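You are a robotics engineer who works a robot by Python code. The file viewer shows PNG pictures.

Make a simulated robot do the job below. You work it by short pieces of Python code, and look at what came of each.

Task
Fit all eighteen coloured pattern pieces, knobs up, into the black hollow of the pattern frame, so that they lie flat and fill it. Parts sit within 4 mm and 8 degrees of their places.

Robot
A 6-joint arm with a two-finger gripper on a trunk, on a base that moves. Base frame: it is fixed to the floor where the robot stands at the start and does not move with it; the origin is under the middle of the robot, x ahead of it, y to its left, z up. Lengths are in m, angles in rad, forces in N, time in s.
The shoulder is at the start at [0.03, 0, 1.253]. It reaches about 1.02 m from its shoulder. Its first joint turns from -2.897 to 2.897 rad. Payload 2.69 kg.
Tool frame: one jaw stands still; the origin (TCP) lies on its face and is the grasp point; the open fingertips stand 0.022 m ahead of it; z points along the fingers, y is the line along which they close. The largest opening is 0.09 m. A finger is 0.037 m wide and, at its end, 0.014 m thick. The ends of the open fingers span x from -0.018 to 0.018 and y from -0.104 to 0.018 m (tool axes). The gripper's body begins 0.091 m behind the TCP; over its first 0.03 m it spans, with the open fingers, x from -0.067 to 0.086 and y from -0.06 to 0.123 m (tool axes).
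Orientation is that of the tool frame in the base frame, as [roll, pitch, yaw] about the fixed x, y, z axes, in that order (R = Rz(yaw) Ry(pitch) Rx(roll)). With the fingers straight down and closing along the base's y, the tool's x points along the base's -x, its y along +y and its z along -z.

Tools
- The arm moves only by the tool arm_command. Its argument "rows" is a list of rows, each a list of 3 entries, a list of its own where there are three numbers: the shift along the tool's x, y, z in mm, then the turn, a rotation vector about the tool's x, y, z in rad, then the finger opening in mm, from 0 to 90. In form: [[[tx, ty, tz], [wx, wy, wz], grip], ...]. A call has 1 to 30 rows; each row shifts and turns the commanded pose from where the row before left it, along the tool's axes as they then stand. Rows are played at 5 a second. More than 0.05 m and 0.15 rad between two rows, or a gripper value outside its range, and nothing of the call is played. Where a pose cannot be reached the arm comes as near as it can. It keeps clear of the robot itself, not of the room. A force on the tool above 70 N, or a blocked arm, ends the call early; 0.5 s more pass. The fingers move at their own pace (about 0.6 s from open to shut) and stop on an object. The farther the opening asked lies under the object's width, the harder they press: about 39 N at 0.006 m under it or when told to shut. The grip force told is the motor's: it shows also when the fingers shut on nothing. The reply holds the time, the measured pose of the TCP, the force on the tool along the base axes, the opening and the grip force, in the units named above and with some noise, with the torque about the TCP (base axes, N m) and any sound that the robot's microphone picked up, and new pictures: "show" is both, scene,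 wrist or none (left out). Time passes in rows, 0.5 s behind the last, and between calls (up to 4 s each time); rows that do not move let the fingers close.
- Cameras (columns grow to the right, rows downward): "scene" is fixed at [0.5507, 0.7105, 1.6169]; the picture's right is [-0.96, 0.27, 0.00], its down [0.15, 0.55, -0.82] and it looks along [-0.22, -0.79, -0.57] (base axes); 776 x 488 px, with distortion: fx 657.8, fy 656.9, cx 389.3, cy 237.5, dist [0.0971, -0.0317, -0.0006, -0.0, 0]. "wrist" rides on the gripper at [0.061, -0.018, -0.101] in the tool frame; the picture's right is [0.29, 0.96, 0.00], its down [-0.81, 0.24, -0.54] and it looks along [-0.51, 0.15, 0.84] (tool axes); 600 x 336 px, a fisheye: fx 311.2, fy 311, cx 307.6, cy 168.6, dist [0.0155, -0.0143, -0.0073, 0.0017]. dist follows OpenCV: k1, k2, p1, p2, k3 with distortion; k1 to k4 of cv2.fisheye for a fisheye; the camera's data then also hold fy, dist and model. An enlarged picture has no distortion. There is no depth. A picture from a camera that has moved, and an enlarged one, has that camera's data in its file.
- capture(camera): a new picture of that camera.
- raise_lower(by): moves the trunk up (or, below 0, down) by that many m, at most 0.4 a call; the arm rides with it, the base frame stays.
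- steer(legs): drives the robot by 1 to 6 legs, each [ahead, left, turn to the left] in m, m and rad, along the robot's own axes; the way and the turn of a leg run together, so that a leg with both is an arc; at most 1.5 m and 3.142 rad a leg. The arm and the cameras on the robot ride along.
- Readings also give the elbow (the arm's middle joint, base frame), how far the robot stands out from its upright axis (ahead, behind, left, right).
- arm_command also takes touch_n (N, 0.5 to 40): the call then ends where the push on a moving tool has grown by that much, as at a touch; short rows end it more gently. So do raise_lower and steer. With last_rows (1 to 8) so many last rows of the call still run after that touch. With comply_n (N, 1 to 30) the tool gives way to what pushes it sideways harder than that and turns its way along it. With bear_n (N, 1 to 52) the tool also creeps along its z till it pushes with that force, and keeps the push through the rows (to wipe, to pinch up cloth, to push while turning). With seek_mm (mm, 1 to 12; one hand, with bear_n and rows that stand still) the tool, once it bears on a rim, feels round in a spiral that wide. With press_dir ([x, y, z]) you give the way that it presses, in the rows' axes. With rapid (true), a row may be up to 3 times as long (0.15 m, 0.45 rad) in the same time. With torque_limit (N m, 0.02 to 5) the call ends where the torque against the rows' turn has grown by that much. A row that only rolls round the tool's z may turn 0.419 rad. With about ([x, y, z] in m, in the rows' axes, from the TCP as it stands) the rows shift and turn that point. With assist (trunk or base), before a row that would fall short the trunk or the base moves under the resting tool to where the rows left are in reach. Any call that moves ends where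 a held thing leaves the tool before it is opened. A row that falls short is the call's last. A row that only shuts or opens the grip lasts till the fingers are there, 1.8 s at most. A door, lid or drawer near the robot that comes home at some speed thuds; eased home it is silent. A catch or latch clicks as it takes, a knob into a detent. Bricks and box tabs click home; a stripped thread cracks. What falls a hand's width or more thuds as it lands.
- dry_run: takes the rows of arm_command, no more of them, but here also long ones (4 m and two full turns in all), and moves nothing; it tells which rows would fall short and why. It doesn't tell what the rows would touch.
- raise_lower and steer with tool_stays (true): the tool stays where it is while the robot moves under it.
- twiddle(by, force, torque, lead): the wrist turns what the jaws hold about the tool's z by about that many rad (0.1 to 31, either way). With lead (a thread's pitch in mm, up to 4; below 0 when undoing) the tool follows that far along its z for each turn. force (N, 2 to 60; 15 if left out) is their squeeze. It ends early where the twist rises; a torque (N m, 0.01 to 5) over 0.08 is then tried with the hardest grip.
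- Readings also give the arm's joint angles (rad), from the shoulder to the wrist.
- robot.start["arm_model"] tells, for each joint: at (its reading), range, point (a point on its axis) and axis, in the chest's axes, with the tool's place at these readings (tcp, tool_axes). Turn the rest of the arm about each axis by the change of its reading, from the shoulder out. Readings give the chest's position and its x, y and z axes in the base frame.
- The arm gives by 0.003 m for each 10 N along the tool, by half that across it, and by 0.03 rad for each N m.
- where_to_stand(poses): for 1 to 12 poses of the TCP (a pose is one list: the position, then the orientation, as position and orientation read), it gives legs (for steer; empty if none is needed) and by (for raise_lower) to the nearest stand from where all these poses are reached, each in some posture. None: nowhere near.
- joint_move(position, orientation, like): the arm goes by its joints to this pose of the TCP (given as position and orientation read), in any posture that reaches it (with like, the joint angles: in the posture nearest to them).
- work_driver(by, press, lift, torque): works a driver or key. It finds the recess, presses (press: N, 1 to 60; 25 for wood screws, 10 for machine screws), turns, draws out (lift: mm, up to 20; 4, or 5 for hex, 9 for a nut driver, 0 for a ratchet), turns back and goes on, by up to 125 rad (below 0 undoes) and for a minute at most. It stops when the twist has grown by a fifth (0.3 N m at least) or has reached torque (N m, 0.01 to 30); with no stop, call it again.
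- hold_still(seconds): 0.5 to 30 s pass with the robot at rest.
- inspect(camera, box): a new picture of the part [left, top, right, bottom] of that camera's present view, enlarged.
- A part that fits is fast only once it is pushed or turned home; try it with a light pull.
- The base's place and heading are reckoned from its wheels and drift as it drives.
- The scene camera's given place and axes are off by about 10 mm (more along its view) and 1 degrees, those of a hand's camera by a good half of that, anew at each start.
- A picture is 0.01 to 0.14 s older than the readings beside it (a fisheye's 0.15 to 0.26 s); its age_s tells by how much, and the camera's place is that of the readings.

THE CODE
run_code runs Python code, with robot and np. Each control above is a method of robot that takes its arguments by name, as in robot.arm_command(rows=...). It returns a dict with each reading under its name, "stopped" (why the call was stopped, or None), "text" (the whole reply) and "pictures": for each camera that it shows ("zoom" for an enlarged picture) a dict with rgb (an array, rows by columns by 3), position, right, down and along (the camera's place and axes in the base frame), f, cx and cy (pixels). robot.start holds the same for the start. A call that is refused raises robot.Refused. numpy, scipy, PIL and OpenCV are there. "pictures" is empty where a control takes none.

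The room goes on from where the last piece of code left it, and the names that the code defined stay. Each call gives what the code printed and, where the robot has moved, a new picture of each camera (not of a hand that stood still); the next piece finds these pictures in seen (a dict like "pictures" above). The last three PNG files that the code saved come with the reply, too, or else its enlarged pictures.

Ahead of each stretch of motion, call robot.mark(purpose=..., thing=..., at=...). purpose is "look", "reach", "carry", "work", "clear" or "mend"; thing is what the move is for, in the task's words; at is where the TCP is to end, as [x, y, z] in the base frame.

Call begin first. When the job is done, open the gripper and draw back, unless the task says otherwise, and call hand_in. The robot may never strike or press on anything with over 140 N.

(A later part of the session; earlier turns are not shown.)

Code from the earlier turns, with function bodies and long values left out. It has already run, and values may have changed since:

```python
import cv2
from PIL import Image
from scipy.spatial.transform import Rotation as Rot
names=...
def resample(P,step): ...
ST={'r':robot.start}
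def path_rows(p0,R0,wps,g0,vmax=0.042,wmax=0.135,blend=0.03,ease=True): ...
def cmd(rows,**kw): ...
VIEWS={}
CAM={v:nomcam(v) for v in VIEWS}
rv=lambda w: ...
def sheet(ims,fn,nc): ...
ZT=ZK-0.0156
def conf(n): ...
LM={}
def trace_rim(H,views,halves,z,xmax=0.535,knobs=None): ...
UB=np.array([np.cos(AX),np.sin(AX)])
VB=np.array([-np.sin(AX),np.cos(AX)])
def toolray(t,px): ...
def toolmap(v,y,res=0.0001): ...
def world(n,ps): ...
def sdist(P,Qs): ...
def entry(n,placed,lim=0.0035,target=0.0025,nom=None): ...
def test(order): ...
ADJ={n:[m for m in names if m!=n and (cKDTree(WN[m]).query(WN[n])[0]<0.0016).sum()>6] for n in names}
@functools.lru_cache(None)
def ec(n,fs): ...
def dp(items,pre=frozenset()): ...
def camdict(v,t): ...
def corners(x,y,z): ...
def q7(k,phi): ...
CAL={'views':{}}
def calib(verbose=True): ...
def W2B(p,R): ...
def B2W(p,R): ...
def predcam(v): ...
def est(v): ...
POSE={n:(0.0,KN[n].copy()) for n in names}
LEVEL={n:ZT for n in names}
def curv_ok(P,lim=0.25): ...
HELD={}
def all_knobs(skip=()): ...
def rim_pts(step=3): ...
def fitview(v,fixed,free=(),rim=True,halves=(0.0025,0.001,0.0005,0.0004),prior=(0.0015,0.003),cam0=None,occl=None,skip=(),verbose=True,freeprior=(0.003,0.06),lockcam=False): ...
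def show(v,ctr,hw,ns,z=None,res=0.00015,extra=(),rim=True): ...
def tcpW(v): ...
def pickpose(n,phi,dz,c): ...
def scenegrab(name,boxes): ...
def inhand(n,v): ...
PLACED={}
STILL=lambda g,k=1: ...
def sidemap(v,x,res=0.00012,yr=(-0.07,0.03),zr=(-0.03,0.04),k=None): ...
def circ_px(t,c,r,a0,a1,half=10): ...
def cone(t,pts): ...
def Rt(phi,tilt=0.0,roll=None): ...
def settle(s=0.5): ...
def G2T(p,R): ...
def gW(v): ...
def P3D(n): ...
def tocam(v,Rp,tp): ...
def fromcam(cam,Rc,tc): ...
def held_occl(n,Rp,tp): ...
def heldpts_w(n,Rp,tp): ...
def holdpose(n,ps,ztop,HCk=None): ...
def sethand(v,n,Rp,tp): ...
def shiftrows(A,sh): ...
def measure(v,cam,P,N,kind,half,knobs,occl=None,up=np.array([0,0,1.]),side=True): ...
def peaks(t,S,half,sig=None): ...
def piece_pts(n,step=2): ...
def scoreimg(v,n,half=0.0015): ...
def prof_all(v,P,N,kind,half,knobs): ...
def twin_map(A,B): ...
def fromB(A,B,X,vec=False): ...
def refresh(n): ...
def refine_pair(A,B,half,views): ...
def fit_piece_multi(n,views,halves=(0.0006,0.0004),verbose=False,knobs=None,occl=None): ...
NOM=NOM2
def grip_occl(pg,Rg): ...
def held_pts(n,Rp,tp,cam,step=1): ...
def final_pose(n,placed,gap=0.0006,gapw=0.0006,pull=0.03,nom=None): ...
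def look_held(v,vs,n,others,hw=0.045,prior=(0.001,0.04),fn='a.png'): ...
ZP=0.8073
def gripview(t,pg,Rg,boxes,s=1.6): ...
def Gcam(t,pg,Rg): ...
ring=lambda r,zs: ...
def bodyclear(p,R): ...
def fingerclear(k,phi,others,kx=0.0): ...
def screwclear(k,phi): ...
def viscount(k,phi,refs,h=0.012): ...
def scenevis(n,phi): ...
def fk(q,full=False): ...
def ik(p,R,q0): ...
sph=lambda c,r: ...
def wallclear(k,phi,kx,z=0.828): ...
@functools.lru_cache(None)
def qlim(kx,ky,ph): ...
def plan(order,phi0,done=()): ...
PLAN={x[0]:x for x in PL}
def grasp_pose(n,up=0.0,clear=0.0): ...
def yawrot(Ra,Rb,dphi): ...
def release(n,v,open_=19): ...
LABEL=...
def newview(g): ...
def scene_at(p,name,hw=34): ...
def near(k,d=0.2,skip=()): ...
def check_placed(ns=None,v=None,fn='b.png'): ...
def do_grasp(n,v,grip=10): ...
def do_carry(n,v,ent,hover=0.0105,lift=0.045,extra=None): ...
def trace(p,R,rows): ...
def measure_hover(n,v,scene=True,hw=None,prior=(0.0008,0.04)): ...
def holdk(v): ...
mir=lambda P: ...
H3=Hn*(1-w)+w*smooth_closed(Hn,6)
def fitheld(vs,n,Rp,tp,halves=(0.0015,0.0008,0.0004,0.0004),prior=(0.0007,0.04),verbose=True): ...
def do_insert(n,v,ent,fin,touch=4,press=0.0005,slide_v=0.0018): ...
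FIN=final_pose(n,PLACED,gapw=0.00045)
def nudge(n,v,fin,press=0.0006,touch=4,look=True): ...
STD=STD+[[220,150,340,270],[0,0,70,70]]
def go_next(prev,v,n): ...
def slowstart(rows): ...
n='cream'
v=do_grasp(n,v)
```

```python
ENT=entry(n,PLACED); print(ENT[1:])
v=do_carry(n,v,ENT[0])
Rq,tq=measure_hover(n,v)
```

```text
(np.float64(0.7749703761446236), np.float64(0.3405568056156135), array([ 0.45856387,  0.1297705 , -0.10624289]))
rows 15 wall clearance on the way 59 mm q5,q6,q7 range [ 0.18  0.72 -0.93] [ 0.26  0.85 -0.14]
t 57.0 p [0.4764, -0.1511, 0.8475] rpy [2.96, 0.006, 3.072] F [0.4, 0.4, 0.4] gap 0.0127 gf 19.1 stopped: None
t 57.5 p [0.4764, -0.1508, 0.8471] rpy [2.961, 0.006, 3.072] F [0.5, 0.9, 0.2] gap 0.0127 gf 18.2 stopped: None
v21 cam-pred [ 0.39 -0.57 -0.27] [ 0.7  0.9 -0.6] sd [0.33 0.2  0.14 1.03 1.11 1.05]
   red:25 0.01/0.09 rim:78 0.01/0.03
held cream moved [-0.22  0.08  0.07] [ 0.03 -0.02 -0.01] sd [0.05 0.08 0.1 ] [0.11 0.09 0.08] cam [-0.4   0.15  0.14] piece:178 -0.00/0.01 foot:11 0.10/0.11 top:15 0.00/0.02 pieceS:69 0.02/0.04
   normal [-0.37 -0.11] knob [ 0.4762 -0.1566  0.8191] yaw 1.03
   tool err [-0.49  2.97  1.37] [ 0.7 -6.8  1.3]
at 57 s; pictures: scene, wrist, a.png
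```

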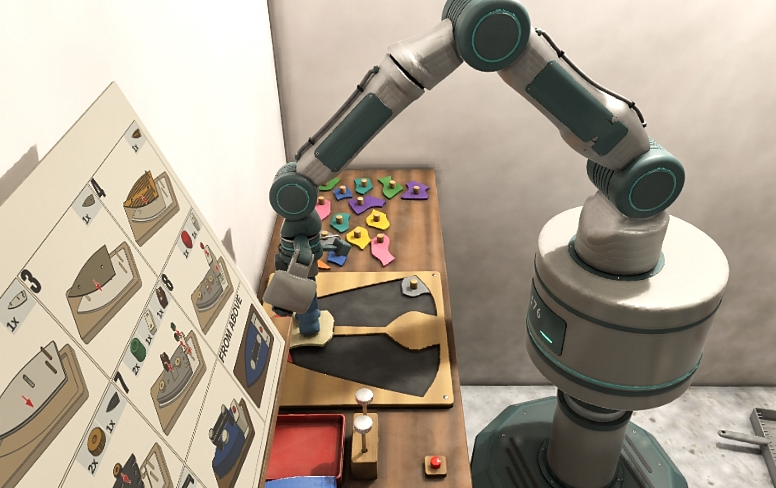

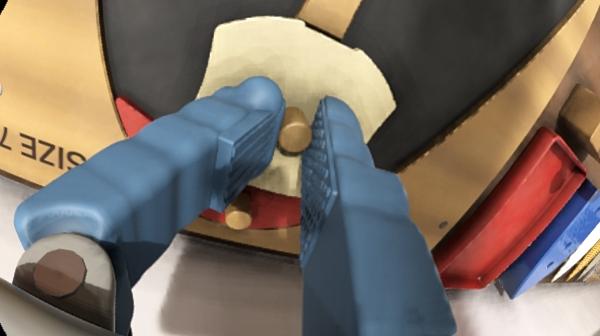

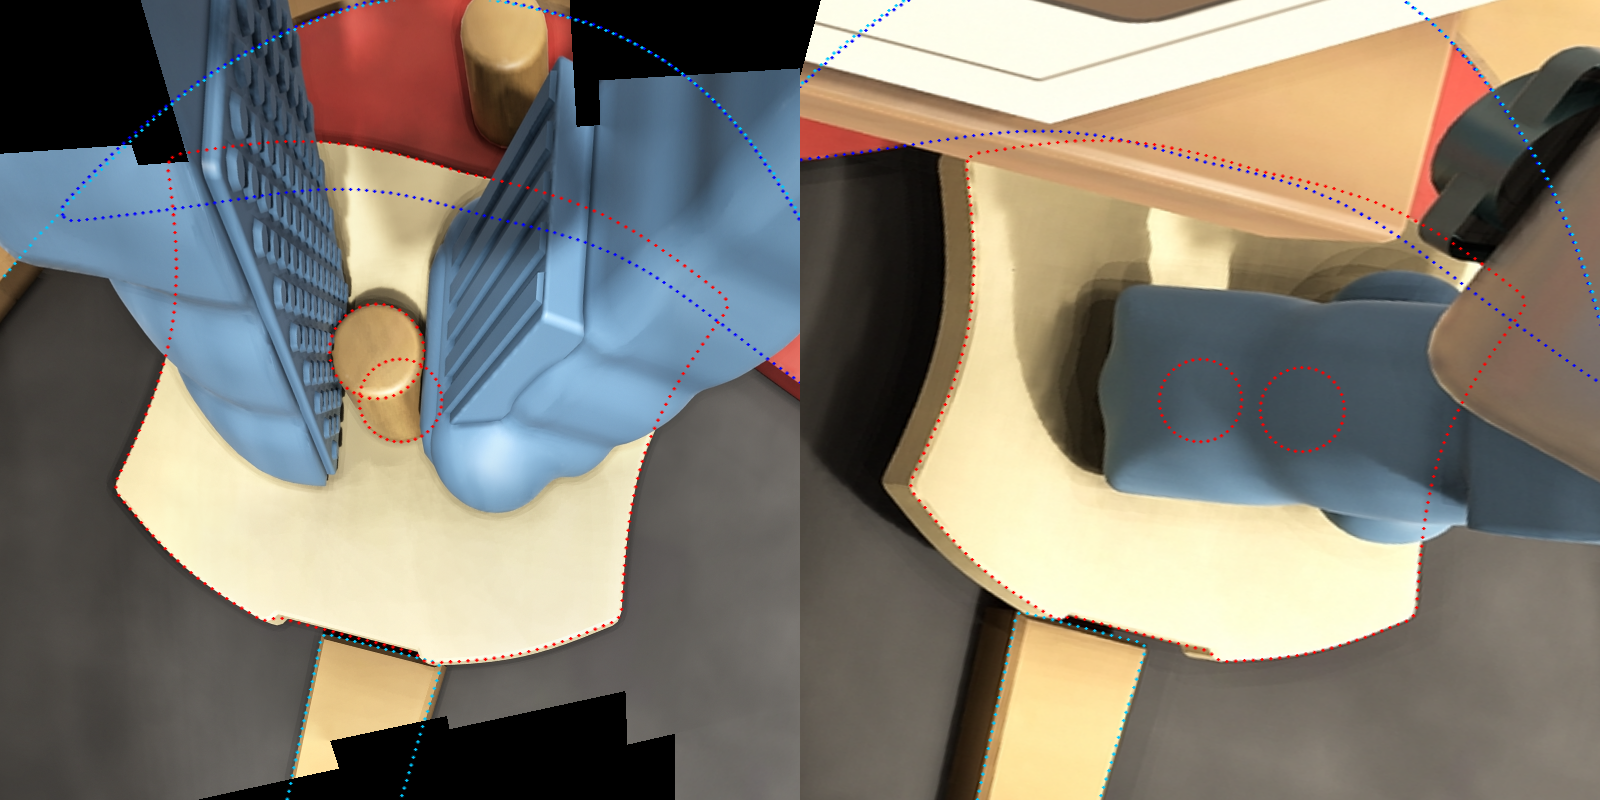

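```python
def clearances(n,ps,placed):
    P=world(n,ps); out={}
    for m,Q in [('rim',H3)]+[(m,world(m,p)) for m,p in placed.items() if m in ADJ[n]]:
        d=sdist(P,[resample(Q,0.0002)]); i=d.argmin()
        if d[i]<0.006: out[m]=round(float(d[i])*1e3,2)
    return out
def planar(Rq,tq): return (np.arctan2(Rq[1,0],Rq[0,0]),(tq-Rq[:,2]*0.005)[:2])
def align(n,v,ent,h=0.0072):
    p0,R0=tcpW(v); g=ST['g']; w=holdpose(n,ent,ZP+h)
    r=cmd(path_rows(p0,R0,[(*w,g)],g,vmax=0.002,wmax=0.02,ease=False),touch_n=3); settle()
    v2=newview('tight'); VIEWS[v2]['target']=w
    Rq,tq=measure_hover(n,v2); ps=planar(Rq,tq); dz=(LM[n]@Rq[2,:2]+tq[2]-ZP)*1e3
    print('   off entry',((ps[1]-ent[1])*1e3).round(2),'%.2f deg'%((np.degrees(ps[0]-ent[0])+180)%360-180),'height %.1f..%.1f'%(dz.min(),dz.max()),'clearances',clearances(n,ps,PLACED))
    return v2
print(clearances(n,ENT[0],PLACED),clearances(n,NOM[n],PLACED))
P=world(n,ENT[0]); d=sdist(P,[resample(H3,0.0002)]); print((d[d<0.0025]*1e3).round(1))
v=align(n,v,ENT[0])
```

```text
{'rim': 0.77, 'red': 0.9} {'rim': 0.34, 'red': 1.13}
[2.2 2.  1.7 1.5 1.2 1.  0.9 0.8 0.8 0.8 0.8 0.8 0.8 0.8 0.8 0.8 0.8 0.8
 0.8 0.8 0.8 0.8 0.8 0.8 0.8 0.8 0.8 0.8 0.8 0.8 0.8 0.8 0.8 0.8 0.8 0.8
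 0.8 0.8 0.8 0.8 0.9 0.8 0.8 0.8 0.8 0.8 0.8 0.8 0.9 1.  1.2 1.3 1.5 1.7
 2.  2.4]
t 58.6 p [0.4757, -0.1552, 0.8438] rpy [2.964, -0.002, 3.071] F [-0.8, 0.3, -0.2] gap 0.0127 gf 18.5 stopped: None
t 59.1 p [0.4759, -0.1551, 0.8438] rpy [2.966, -0.003, 3.071] F [0.1, -0.8, -0.4] gap 0.0127 gf 17.8 stopped: None
v22 cam-pred [-0.48  0.41 -0.44] [ 1.4 -0.4 -0.3] sd [0.19 0.19 0.1  1.04 0.98 1.16]
   red:14 -0.04/0.12 rim:88 0.00/0.03
held cream moved [ 0.03  0.04 -0.04] [0.01 0.01 0.01] sd [0.05 0.08 0.1 ] [0.11 0.09 0.08] cam [ 0.04  0.09 -0.  ] piece:181 0.00/0.02 foot:6 0.10/0.11 top:15 -0.02/0.02 pieceS:69 0.01/0.04
   normal [0.17 0.03] knob [ 0.4762 -0.1603  0.8149] yaw 1.01
   tool err [-0.15 -0.67  0.43] [-1.1  3.   0.5]
   off entry [-0.23 -0.7 ] 0.04 deg height 7.5..7.8 clearances {'rim': 0.73, 'red': 0.65}
at 59 s; pictures: scene, wrist, a.png
```

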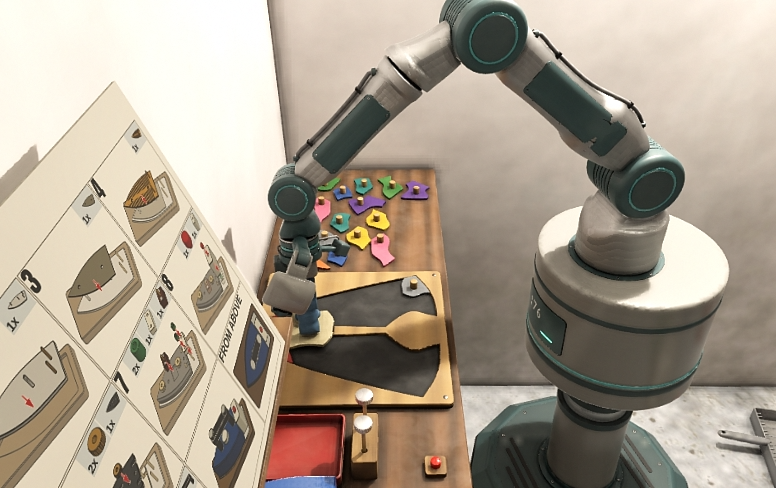

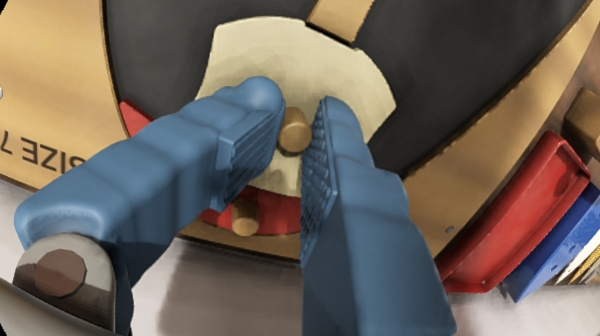

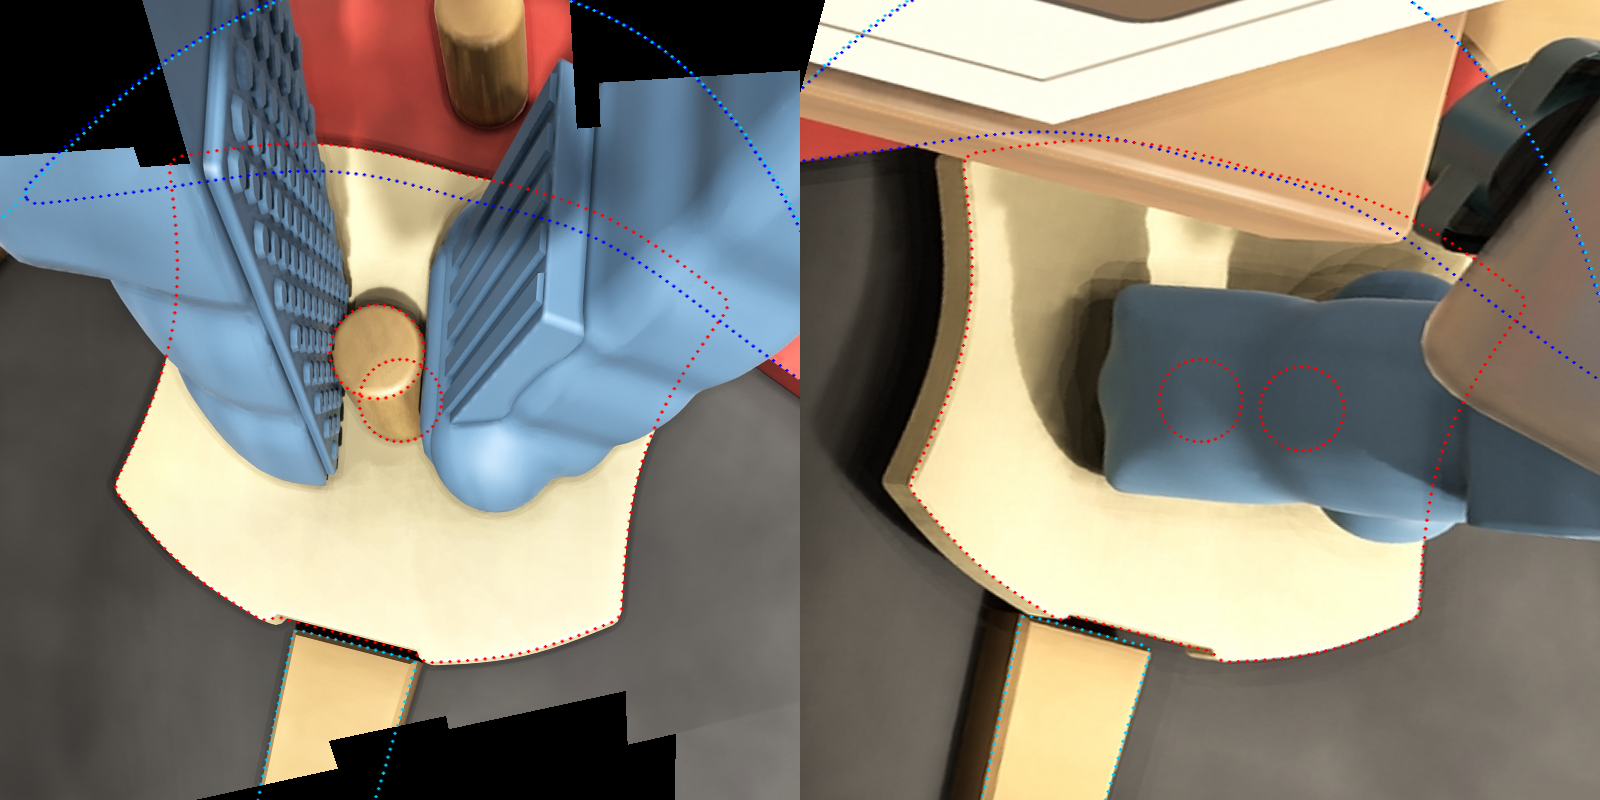

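```python
def descend(n,v,ent,fin,gain=0.5,touch=4,press=0.001):
    """from the aligned hover: part of the remaining correction, down, slide to fin, set down"""
    p0,R0=tcpW(v); g=ST['g']; Rq,tq=fromcam(CAM[v],*HELD['cam']); ps=planar(Rq,tq)
    da=(ent[0]-ps[0]+np.pi)%(2*np.pi)-np.pi; e1=(ps[0]+da*gain,ps[1]+(ent[1]-ps[1])*gain)
    f1=(fin[0]+(e1[0]-ent[0]),fin[1]+(e1[1]-ent[1]))
    w1=holdpose(n,e1,min(tq[2]-0.0004,ZP+0.0068)); w2=holdpose(n,e1,ZP+0.002); w3=holdpose(n,f1,ZP+0.0008); w4=holdpose(n,f1,ZP-press)
    rows=path_rows(p0,R0,[(*w1,g)],g,vmax=0.002,wmax=0.02,ease=False)+path_rows(*w1,[(*w2,g),(*w3,g),(*w4,g)],g,vmax=0.0016,blend=0,ease=False)
    r=cmd(rows,touch_n=touch); settle()
    v2=newview('tight'); VIEWS[v2]['target']=w4
    Rq,tq=measure_hover(n,v2)
    a=np.arctan2(Rq[1,0],Rq[0,0]); dz=(LM[n]@Rq[2,:2]+tq[2]-ZP)*1e3
    print('   FINAL off aim',((tq[:2]-fin[1])*1e3).round(2),'%.2f deg'%((np.degrees(a-fin[0])+180)%360-180),'top above seated level %.2f..%.2f mm'%(dz.min(),dz.max()),clearances(n,(a,tq[:2]),PLACED))
    POSE[n]=(a,tq[:2].copy()); LEVEL[n]=ZP
    return v2
v=descend(n,v,ENT[0],ENT[0])
```

```text
t 60.6 p [0.4775, -0.1543, 0.8349] rpy [2.966, -0.003, 3.07] F [-2.4, -0.8, 0.4] gap 0.0127 gf 18.4 stopped: None
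t 61.1 p [0.4776, -0.1543, 0.8349] rpy [2.966, -0.003, 3.07] F [-2.3, 0.9, 1.9] gap 0.0127 gf 18.6 stopped: None
v23 cam-pred [-0.45 -0.42  0.26] [ 1.3  0.7 -0.4] sd [0.18 0.19 0.1  1.04 0.97 1.31]
   red:15 -0.08/0.11 rim:80 0.00/0.03
held cream moved [ 0.01  0.02 -0.08] [ 0.13 -0.12  0.01] sd [0.05 0.07 0.09] [0.11 0.09 0.08] cam [-0.06  0.05  0.01] piece:176 -0.00/0.01 foot:11 0.07/0.07 top:17 0.01/0.02 pieceS:72 0.01/0.04
   normal [ 0.13 -0.11] knob [ 0.4771 -0.1605  0.8072] yaw 0.98
   tool err [ 0.83 -0.57  0.99] [-0.5  4.1 -0.6]
   FINAL off aim [ 0.64 -0.92] 0.01 deg top above seated level -0.23..0.05 mm {'rim': 1.63, 'red': -0.17}
at 61 s; pictures: scene, wrist, a.png
```

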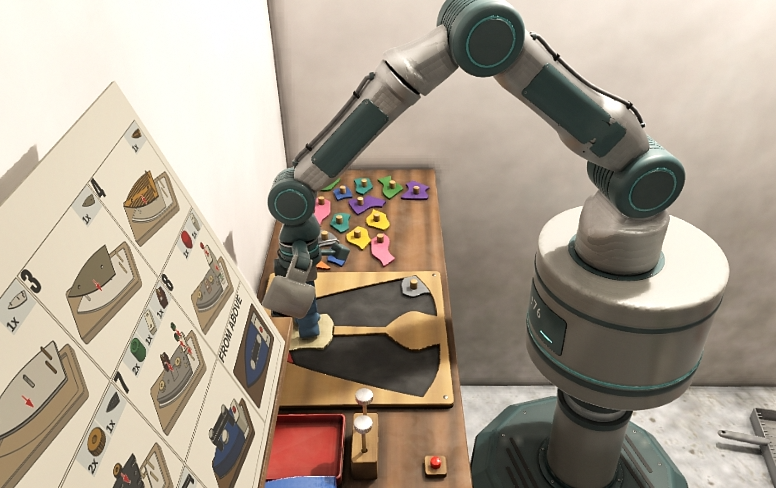

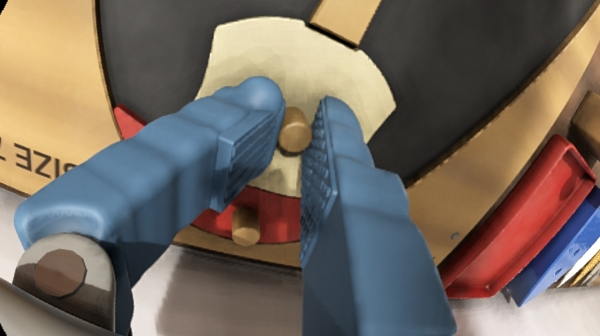

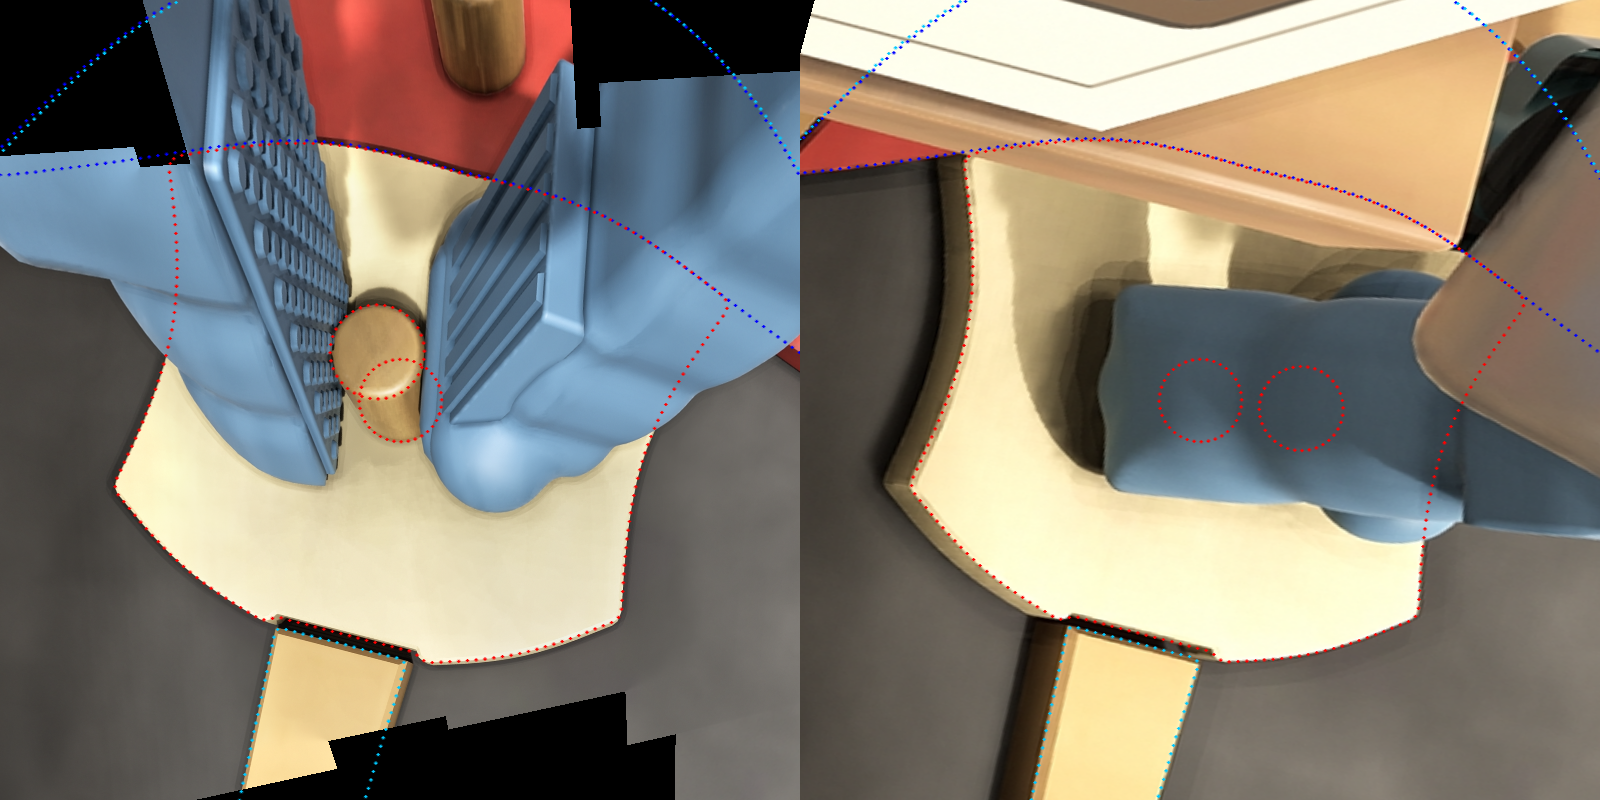

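```python
import inspect
print(ADJ)
for m in NOM: print(m, np.degrees(NOM[m][0]).round(1), NOM[m][1].round(4), '| now', np.degrees(POSE[m][0]).round(1), POSE[m][1].round(4))
```

```text
{'greenL': ['tealA', 'pinkA', 'yellowA', 'blueB'], 'blueA': ['greenB', 'cream', 'tealB', 'yellowB'], 'tealA': ['greenL', 'pinkA', 'purpleB', 'blueB'], 'greenB': ['blueA', 'tealB', 'yellowB', 'pinkB'], 'purpleA': ['tealB', 'pinkB', 'greyB'], 'pinkA': ['greenL', 'tealA', 'purpleB', 'greyA'], 'purpleB': ['tealA', 'pinkA', 'greyA'], 'cream': ['blueA', 'orangeA', 'red', 'orangeB', 'blueB'], 'yellowA': ['greenL', 'orangeA', 'blueB'], 'tealB': ['blueA', 'greenB', 'purpleA', 'pinkB'], 'orangeA': ['cream', 'yellowA', 'red'], 'greyA': ['pinkA', 'purpleB'], 'yellowB': ['blueA', 'greenB', 'orangeB'], 'pinkB': ['greenB', 'purpleA', 'tealB', 'greyB'], 'red': ['cream', 'orangeA', 'orangeB'], 'orangeB': ['cream', 'yellowB', 'red'], 'blueB': ['greenL', 'tealA', 'cream', 'yellowA'], 'greyB': ['purpleA', 'pinkB']}
greenL 274.1 [ 0.4067 -0.0376] | now -0.2 [ 0.3622 -0.6692]
blueA 71.0 [ 0.4062 -0.1747] | now -0.1 [ 0.3262 -0.6214]
tealA 77.0 [ 0.3625 -0.102 ] | now -0.3 [ 0.2702 -0.6395]
greenB 143.9 [ 0.3559 -0.2346] | now 0.1 [ 0.2061 -0.6133]
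purpleA 100.4 [ 0.2634 -0.1792] | now 0.0 [ 0.1586 -0.5729]
pinkA 25.8 [ 0.3699 -0.0607] | now 0.1 [ 0.3837 -0.5869]
purpleB 151.2 [ 0.299  -0.0419] | now -0.0 [ 0.2969 -0.5602]
cream 1.1 [ 0.476  -0.1597] | now 1.0 [ 0.4771 -0.1605]
yellowA 198.1 [ 0.4428 -0.0738] | now 0.1 [ 0.2767 -0.484 ]
tealB 97.8 [ 0.3484 -0.1569] | now 0.1 [ 0.359  -0.4969]
orangeA 55.2 [ 0.4933 -0.0987] | now -0.0 [ 0.4442 -0.5188]
greyA 138.8 [ 0.3238 -0.0006] | now -0.1 [ 0.401  -0.4441]
yellowB 136.2 [ 0.4052 -0.2205] | now -0.2 [ 0.3318 -0.4326]
pinkB 147.1 [ 0.3352 -0.1965] | now -0.3 [ 0.2885 -0.4023]
orangeB 68.1 [ 0.461  -0.2231] | now -0.2 [ 0.4521 -0.3745]
blueB 276.1 [ 0.4219 -0.1144] | now 0.1 [ 0.3849 -0.379 ]
greyB 16.4 [ 0.2656 -0.2275] | now 16.6 [ 0.2652 -0.2278]
red -10.1 [ 0.5352 -0.1748] | now -10.1 [ 0.5359 -0.1745]
at 61 s; pictures: none, as the robot has not moved
```

```python
b=(0.2,0.6,-0.32,0.06); res=0.0005
im=np.full((int((b[3]-b[2])/res)+40,int((b[1]-b[0])/res)+40,3),255,np.uint8)
def P2(P): return np.c_[(b[3]-P[:,1])/res,(b[1]-P[:,0])/res].round().astype(np.int32)
im=np.full((int((b[1]-b[0])/res),int((b[3]-b[2])/res),3),255,np.uint8)
cv2.polylines(im,[P2(H3)],True,(0,0,0),1)
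for m in NOM:
    cv2.polylines(im,[P2(world(m,NOM[m]))],True,(0,0,255),1)
    c=P2(NOM[m][1][None])[0]; cv2.circle(im,tuple(int(x) for x in c),14,(0,150,0),1); cv2.putText(im,m,(int(c[0])-25,int(c[1])+28),0,0.45,(200,0,0),1)
for m in ['red','greyB','cream']:
    cv2.polylines(im,[P2(world(m,POSE[m]))],True,(255,0,0),1)
Image.fromarray(im).save('a.png')
print(clearances('cream',POSE['cream'],PLACED))
pl=dict(PLACED); pl['cream']=POSE['cream']
for m in ['blueA','blueB','orangeA','orangeB']:
    print(m, entry(m,pl)[1:], clearances(m,NOM[m],pl))
```

```text
{'rim': 1.63, 'red': -0.17}
blueA (np.float64(2.838832897236903), np.float64(0.6764857051839152), array([-0.89961246, -1.98219041,  0.00949243])) {'rim': 0.68, 'cream': 1.61}
blueB (np.float64(2.7855001103446666), np.float64(0.5519319765705609), array([ 0.38585048,  2.07450732, -0.14607431])) {'rim': 0.55, 'cream': 2.15}
orangeA (np.float64(1.1125291354159934), np.float64(0.7003931813512421), array([-3.03957877,  1.76678309,  0.26075296])) {'rim': 0.7, 'red': 1.63, 'cream': 0.93}
orangeB (np.float64(0.6065799437954739), np.float64(-0.027086472878849226), array([-3.48149763, -0.5143912 , -0.20350445])) {'rim': 0.61, 'red': 1.36, 'cream': -0.03}
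at 61 s; pictures: a.png
```

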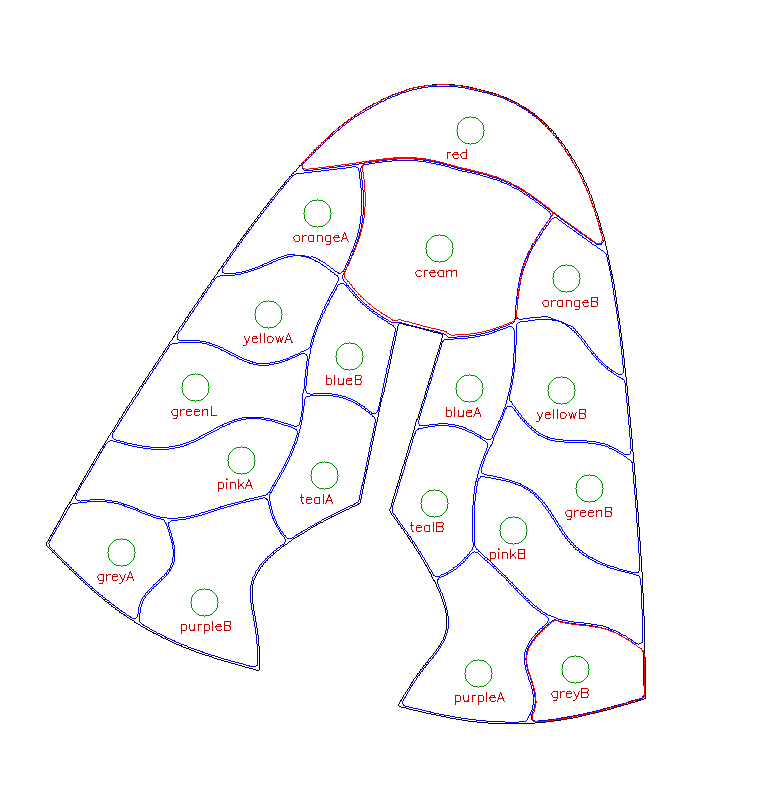

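```python
tg=(POSE['cream'][0],POSE['cream'][1]+np.array([-0.0001,0.0005]))
v=nudge('cream',v,tg)
print(((POSE['cream'][1]-NOM['cream'][1])*1e3).round(2), clearances('cream',POSE['cream'],PLACED))
pl=dict(PLACED); pl['cream']=POSE['cream']
for m in ['orangeA','orangeB']:
    print(m, entry(m,pl)[1:], clearances(m,NOM[m],pl))
```

```text
t 61.8 p [0.4775, -0.154, 0.8349] rpy [2.968, 0.004, 3.071] F [-3.0, -1.1, 3.4] gap 0.0127 gf 18.8 stopped: None
t 62.3 p [0.4775, -0.154, 0.8349] rpy [2.968, 0.004, 3.071] F [-2.4, -1.9, 2.9] gap 0.0127 gf 18.8 stopped: None
v24 cam-pred [ 0.15 -0.55 -0.06] [ 0.1  0.  -0.6] sd [0.37 0.19 0.15 1.05 1.22 1.3 ]
   red:18 -0.02/0.09 rim:66 -0.00/0.03
held cream moved [-0.09  0.04 -0.01] [ 0.14  0.45 -0.02] sd [0.05 0.08 0.09] [0.11 0.09 0.08] cam [ 0.02  0.05 -0.01] piece:175 0.00/0.02 foot:8 0.07/0.10 top:17 -0.00/0.02 pieceS:71 0.00/0.04
   normal [ 0.14 -0.08] knob [ 0.4771 -0.1602  0.8072] yaw 0.93
   tool err [ 0.08 -0.22  0.53] [-1.2 -5.4 -0.9]
   FINAL off aim [ 0.11 -0.21] -0.05 deg top above seated level -0.19..0.06 mm
[ 1.11 -0.5 ] {'rim': 1.56, 'red': 0.02}
orangeA (np.float64(0.9645025647283383), np.float64(0.6393097413527852), array([-2.95911051,  1.89040615,  0.26112074])) {'rim': 0.7, 'red': 1.63, 'cream': 0.64}
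orangeB (np.float64(0.7622228291176796), np.float64(0.28607158445569464), array([-3.50972739, -0.34837049, -0.19679704])) {'rim': 0.61, 'red': 1.36, 'cream': 0.29}
at 62 s; pictures: scene, wrist, a.png
```

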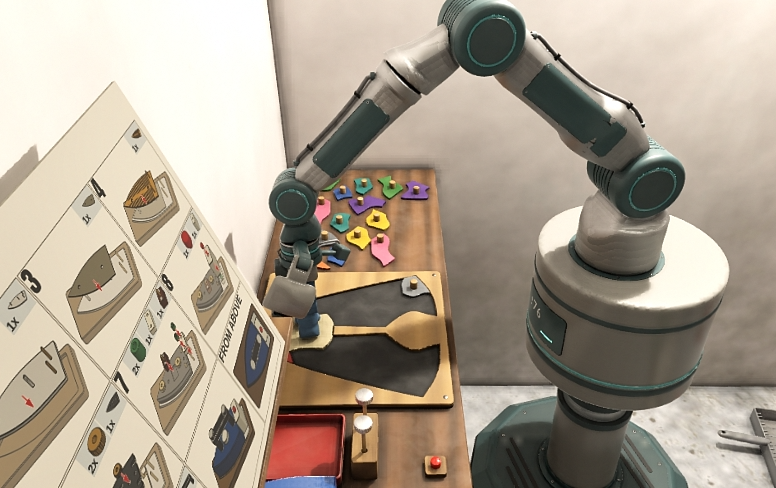

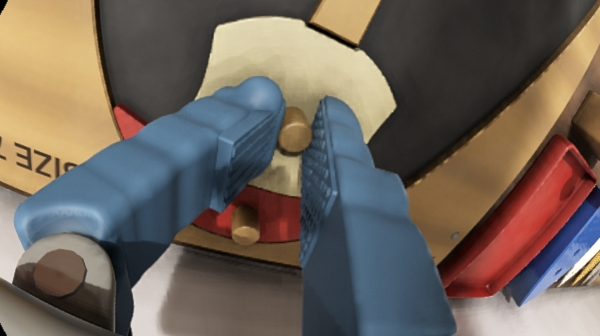

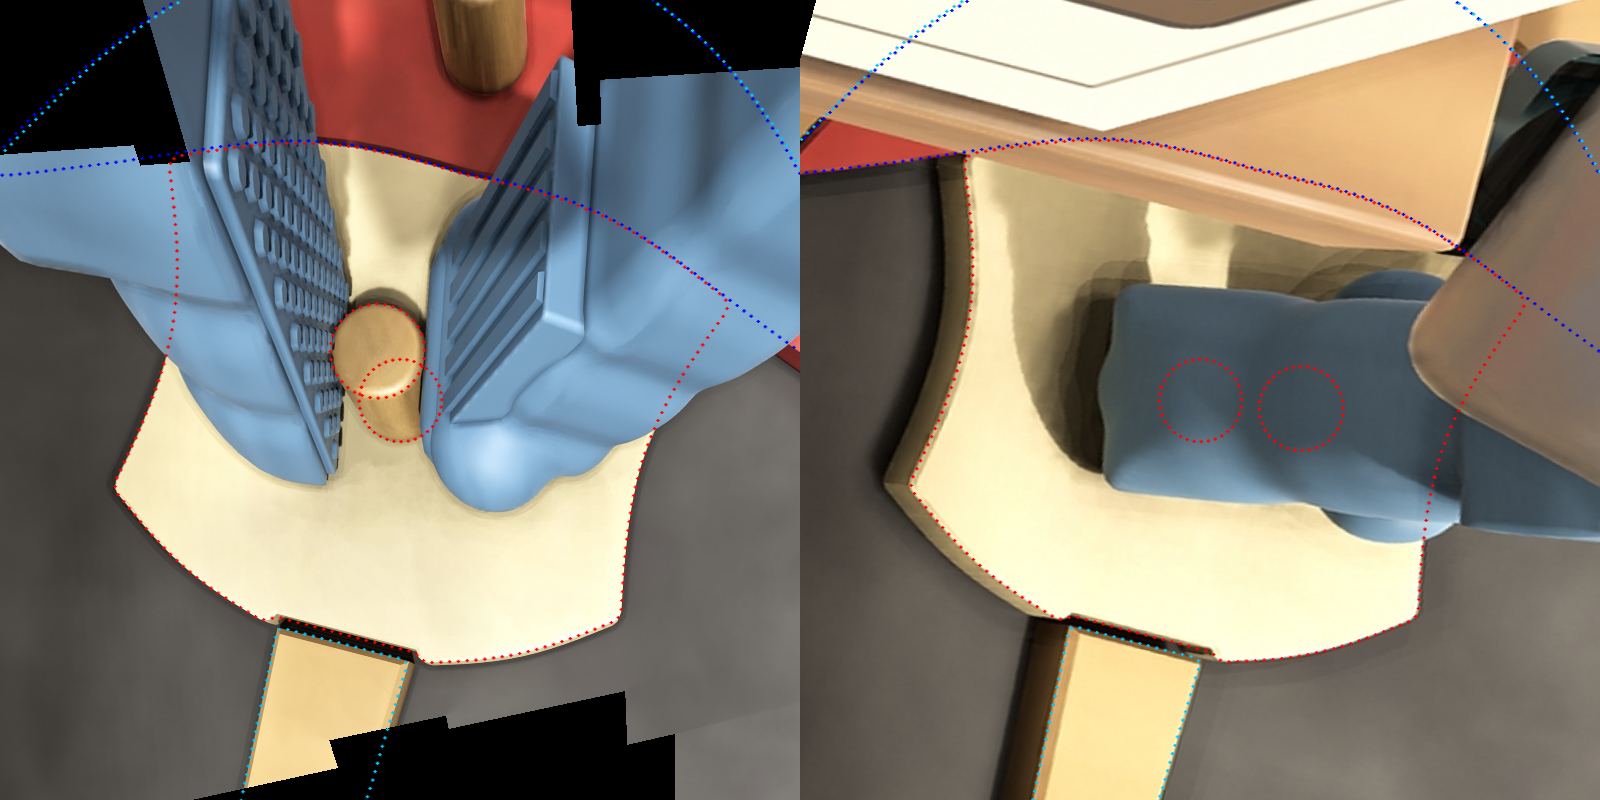

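```python
v=go_next('cream',v,'blueA'); n='blueA'
check_placed(v=v)
sheet([show(v,POSE[n][1],0.05,near(POSE[n][1]),z=ZT,res=0.05/350,rim=False), show('scene_f',(0.42,-0.16),0.12,list(PLACED),z=ZP,res=0.12/350)],'a.png',2)
```

```text
t 63.2 p [0.4789, -0.1537, 0.8338] rpy [2.969, 0.004, 3.071] F [0.1, 0.0, 0.6] gap 0.0189 gf 0.0 stopped: None
rows 16 detour 0 wall clearance 39 q5,q6,q7 [ 0.19  0.82 -0.52] [ 0.24  1.03 -0.14]
t 66.8 p [0.3247, -0.6162, 0.8512] rpy [2.963, -0.003, 2.707] F [0.1, -0.2, -0.4] gap 0.0189 gf 0.0 stopped: None
t 67.3 p [0.3247, -0.6162, 0.8512] rpy [2.963, -0.003, 2.707] F [-0.4, -0.1, 0.0] gap 0.0189 gf 0.1 stopped: None
v25 cam-pred [-0.46  0.16  1.03] [-1.6  0.5 -1.6] sd [0.09 0.09 0.06 0.5  0.56 0.24]
   greenL:25 0.03/0.05 blueA:30 0.04/0.09 tealA:124 0.01/0.02 greenB:74 0.00/0.03 pinkA:29 0.08/0.10 purpleB:95 0.04/0.04 yellowA:35 0.06/0.06 tealB:46 0.04/0.05 orangeA:8 0.11/0.13 greyA:15 -0.02/0.04 yellowB:18 0.03/0.03
he [ 0.0572 -0.0186 -0.1022] [-5.2  1.1 10.2] Y [-2.   2.3  1.4  0.8  1.2 -4.5 -1.7] rms [0.47 0.54 0.47 1.15 0.48 0.83]
reach err [-1.28 -0.29 -1.41] [3.6 2.4 2. ]
greyB moved [0.   0.03] 0.08 deg w 212 mad 0.06
      off nominal [-0.34 -0.32] 0.29 deg
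red moved [-0.4   0.15] 0.03 deg w 68 mad 0.05
      off nominal [0.25 0.44] 0.02 deg
cream moved [0.09 0.74] -0.04 deg w 257 mad 0.04
      off nominal [1.2  0.24] -0.21 deg
at 67 s; pictures: scene, wrist, a.png
```

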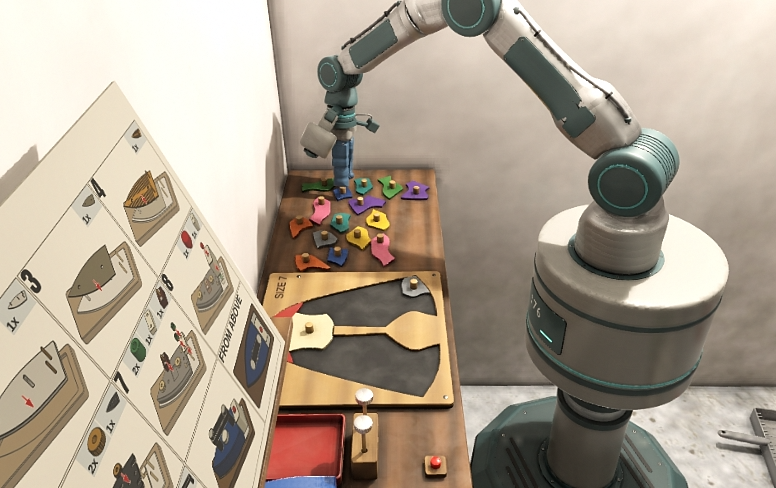

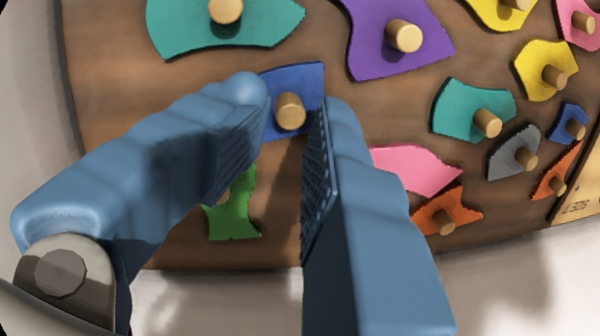

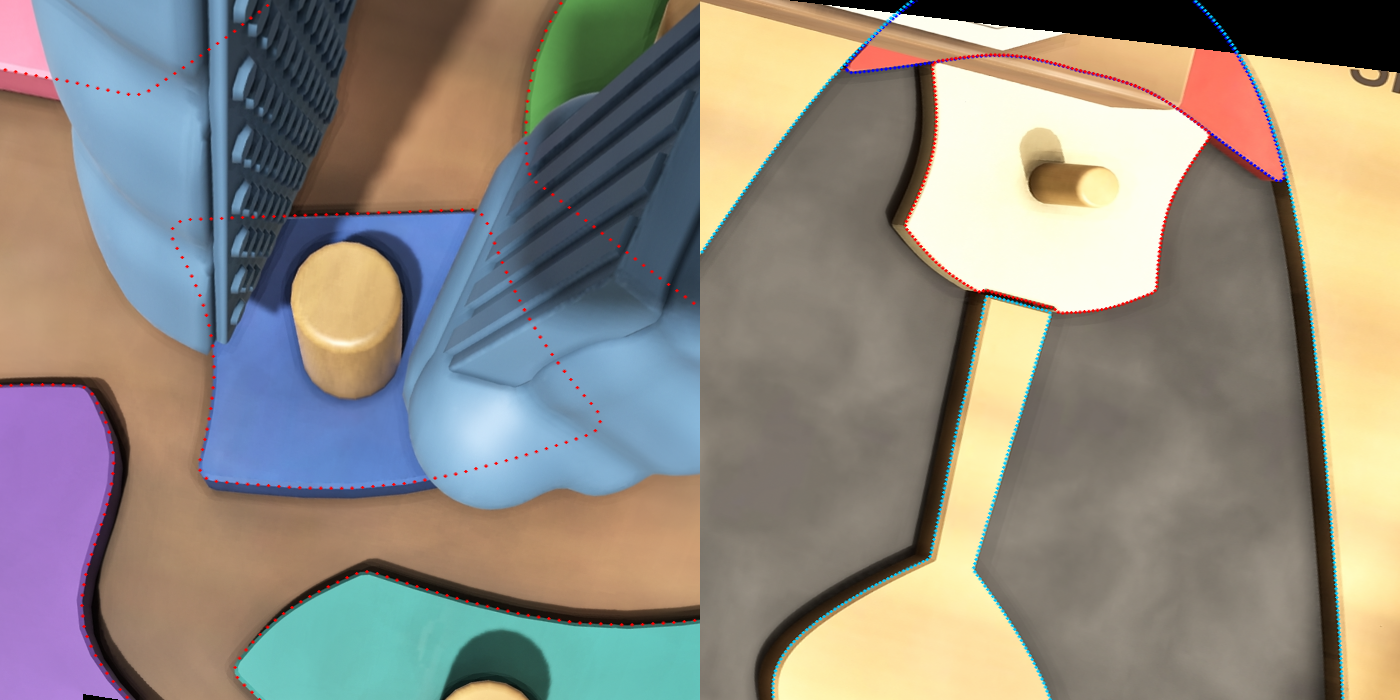

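```python
v=do_grasp(n,v)
ENT=entry(n,PLACED); FIN=final_pose(n,PLACED); print(ENT[1:],FIN[1:])
```

```text
t 69.1 p [0.3279, -0.6143, 0.8272] rpy [2.971, 0.001, 2.702] F [-0.2, -1.3, 2.9] gap 0.0134 gf 19.6 stopped: None
t 69.6 p [0.328, -0.6142, 0.8272] rpy [2.971, 0.001, 2.702] F [0.3, 0.1, 1.0] gap 0.0134 gf 19.9 stopped: None
v26 cam-pred [ 0.07  0.37 -0.59] [ 0.8  2.1 -1.2] sd [0.1  0.11 0.05 0.68 0.73 0.28]
   greenL:24 0.06/0.06 tealA:123 0.00/0.02 greenB:60 0.02/0.03 pinkA:22 0.06/0.09 purpleB:93 0.03/0.04 yellowA:19 0.09/0.09 tealB:34 0.03/0.03 orangeA:7 0.11/0.12 greyA:6 0.02/0.04 yellowB:8 0.06/0.06
held blueA moved [-0.14  0.04 -0.19] [ 0.03  0.6  -0.07] sd [0.1  0.1  0.19] [0.58 0.23 0.35] cam [ 0.01  0.   -0.01] piece:45 0.01/0.01 foot:5 -0.04/0.04 top:14 0.03/0.03 pieceS:17 0.02/0.06
   foot [ 1.96 -4.53 25.87] normal in level frame [-0.56  0.23] z 0.8012 tool err [ 1.35 -1.42 -0.41]
(np.float64(2.834231343829678), np.float64(0.6764857051839152), array([-0.78676732, -2.01660835,  0.01956379])) (array([ 1.46639642, -0.3136382 ,  0.05174794]), np.float64(0.535008095881705), np.float64(0.7927853777910031))
at 70 s; pictures: scene, wrist, a.png
```

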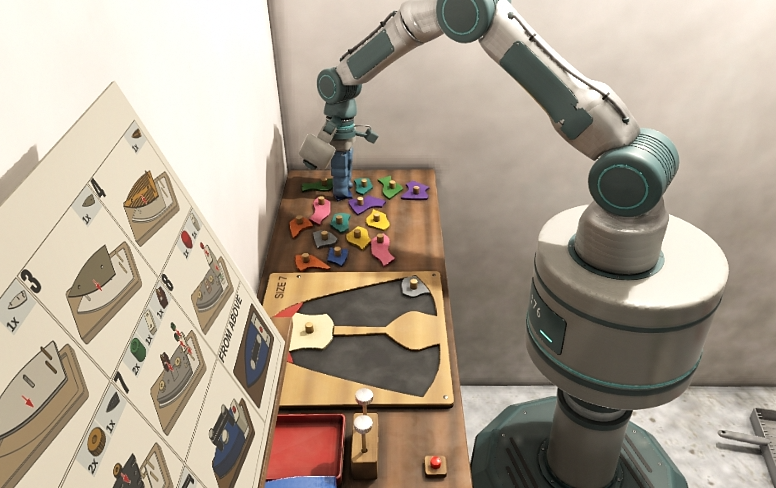

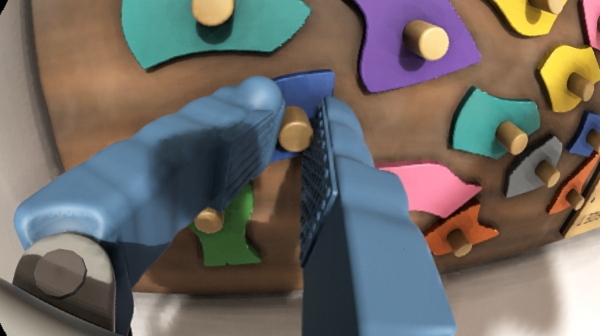

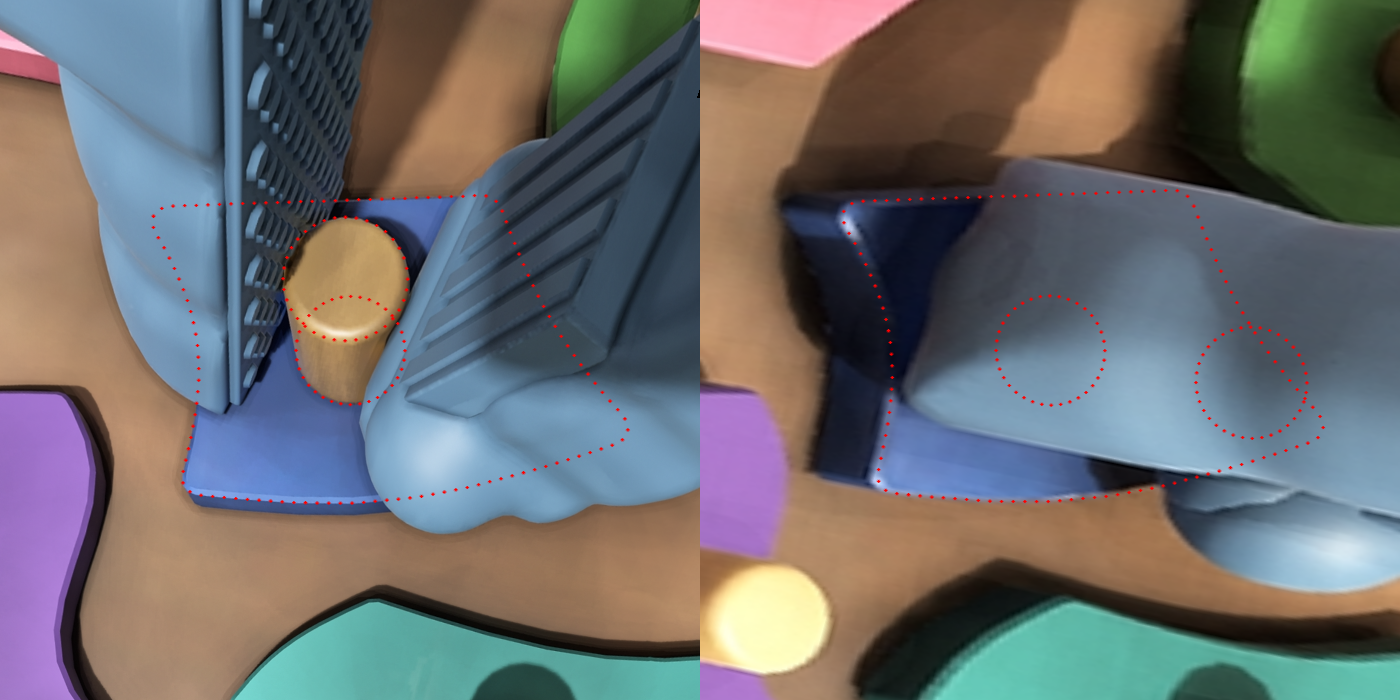

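```python
def do_carry(n,v,ent,hover=0.0105,lift=0.045,extra=None,ff=(0,-0.002,-0.0008)):
    p0,R0=tcpW(v); ph0,Rh=holdpose(n,ent,ZP+hover); g=ST['g']; ph=ph0+np.array(ff)
    dphi=PLAN[n][2]-PLAN[n][1]; w=yawrot(R0,Rh,dphi)
    top=max(p0[2]+lift,ph[2]+0.028); a=np.r_[p0[:2],p0[2]+lift]; b=np.r_[ph[:2],top]
    wps=[(a,R0,g)]
    if extra is None: wps+=[(b,Rh,g,w)]
    else:
        fr,dp_=extra; Rm=R0@rv(w*fr); wps+=[(a+(b-a)*fr+dp_,Rm,g,w*fr),(b,Rh,g,w*(1-fr))]
    wps+=[(ph,Rh,g)]
    rows=path_rows(p0,R0,wps,g,vmax=0.04,blend=0.02)
    mc,qs=trace(p0,R0,rows); print('rows',len(rows),'wall clearance on the way %.0f mm'%(mc*1e3),'q5,q6,q7 range',qs[:,4:].min(0).round(2),qs[:,4:].max(0).round(2))
    assert mc>0.004
    robot.mark(purpose='carry',thing=LABEL[n],at=W2B(*holdpose(n,NOM[n],ZP))[0].tolist())
    for i in range(0,len(rows),30):
        r=cmd(rows[i:i+30])
        if r['stopped']: break
    settle()
    v2=newview('tight'); VIEWS[v2]['target']=(ph0,Rh); VIEWS[v2]['ff']=ff
    return v2
v=do_carry(n,v,ENT[0]); Rq,tq=measure_hover(n,v)
print(clearances(n,planar(Rq,tq),PLACED), (tq[2]-ZP)*1e3)
```

```text
rows 15 wall clearance on the way 43 mm q5,q6,q7 range [ 0.16  0.85 -0.99] [ 0.19  1.03 -0.5 ]
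t 73.0 p [0.4012, -0.1698, 0.8428] rpy [2.972, 0.013, -2.339] F [-0.4, 0.3, -0.3] gap 0.0134 gf 19.8 stopped: None
t 73.5 p [0.4012, -0.17, 0.8428] rpy [2.972, 0.013, -2.339] F [-0.2, 0.6, -0.5] gap 0.0134 gf 19.2 stopped: None
v27 cam-pred [ 0.26 -0.34  0.28] [-1.5  2.2  0.6] sd [0.23 0.14 0.14 0.98 0.99 0.7 ]
   cream:23 0.05/0.05 red:38 0.05/0.05 rim:96 0.02/0.07
held blueA moved [-0.06  0.08 -0.06] [ 0.05 -0.13 -0.03] sd [0.09 0.08 0.11] [0.32 0.22 0.17] cam [-0.05  0.   -0.04] piece:45 0.03/0.03 foot:9 -0.02/0.02 top:17 0.04/0.04 pieceS:22 0.01/0.04
   normal [-0.33  0.06] knob [ 0.4048 -0.1759  0.816 ] yaw 71.09
   tool err [-0.59  0.85 -1.84] [-1.8 -3.7  0.8]
{'rim': 2.13, 'cream': 3.44} 8.652395454641137
at 73 s; pictures: scene, wrist, a.png
```

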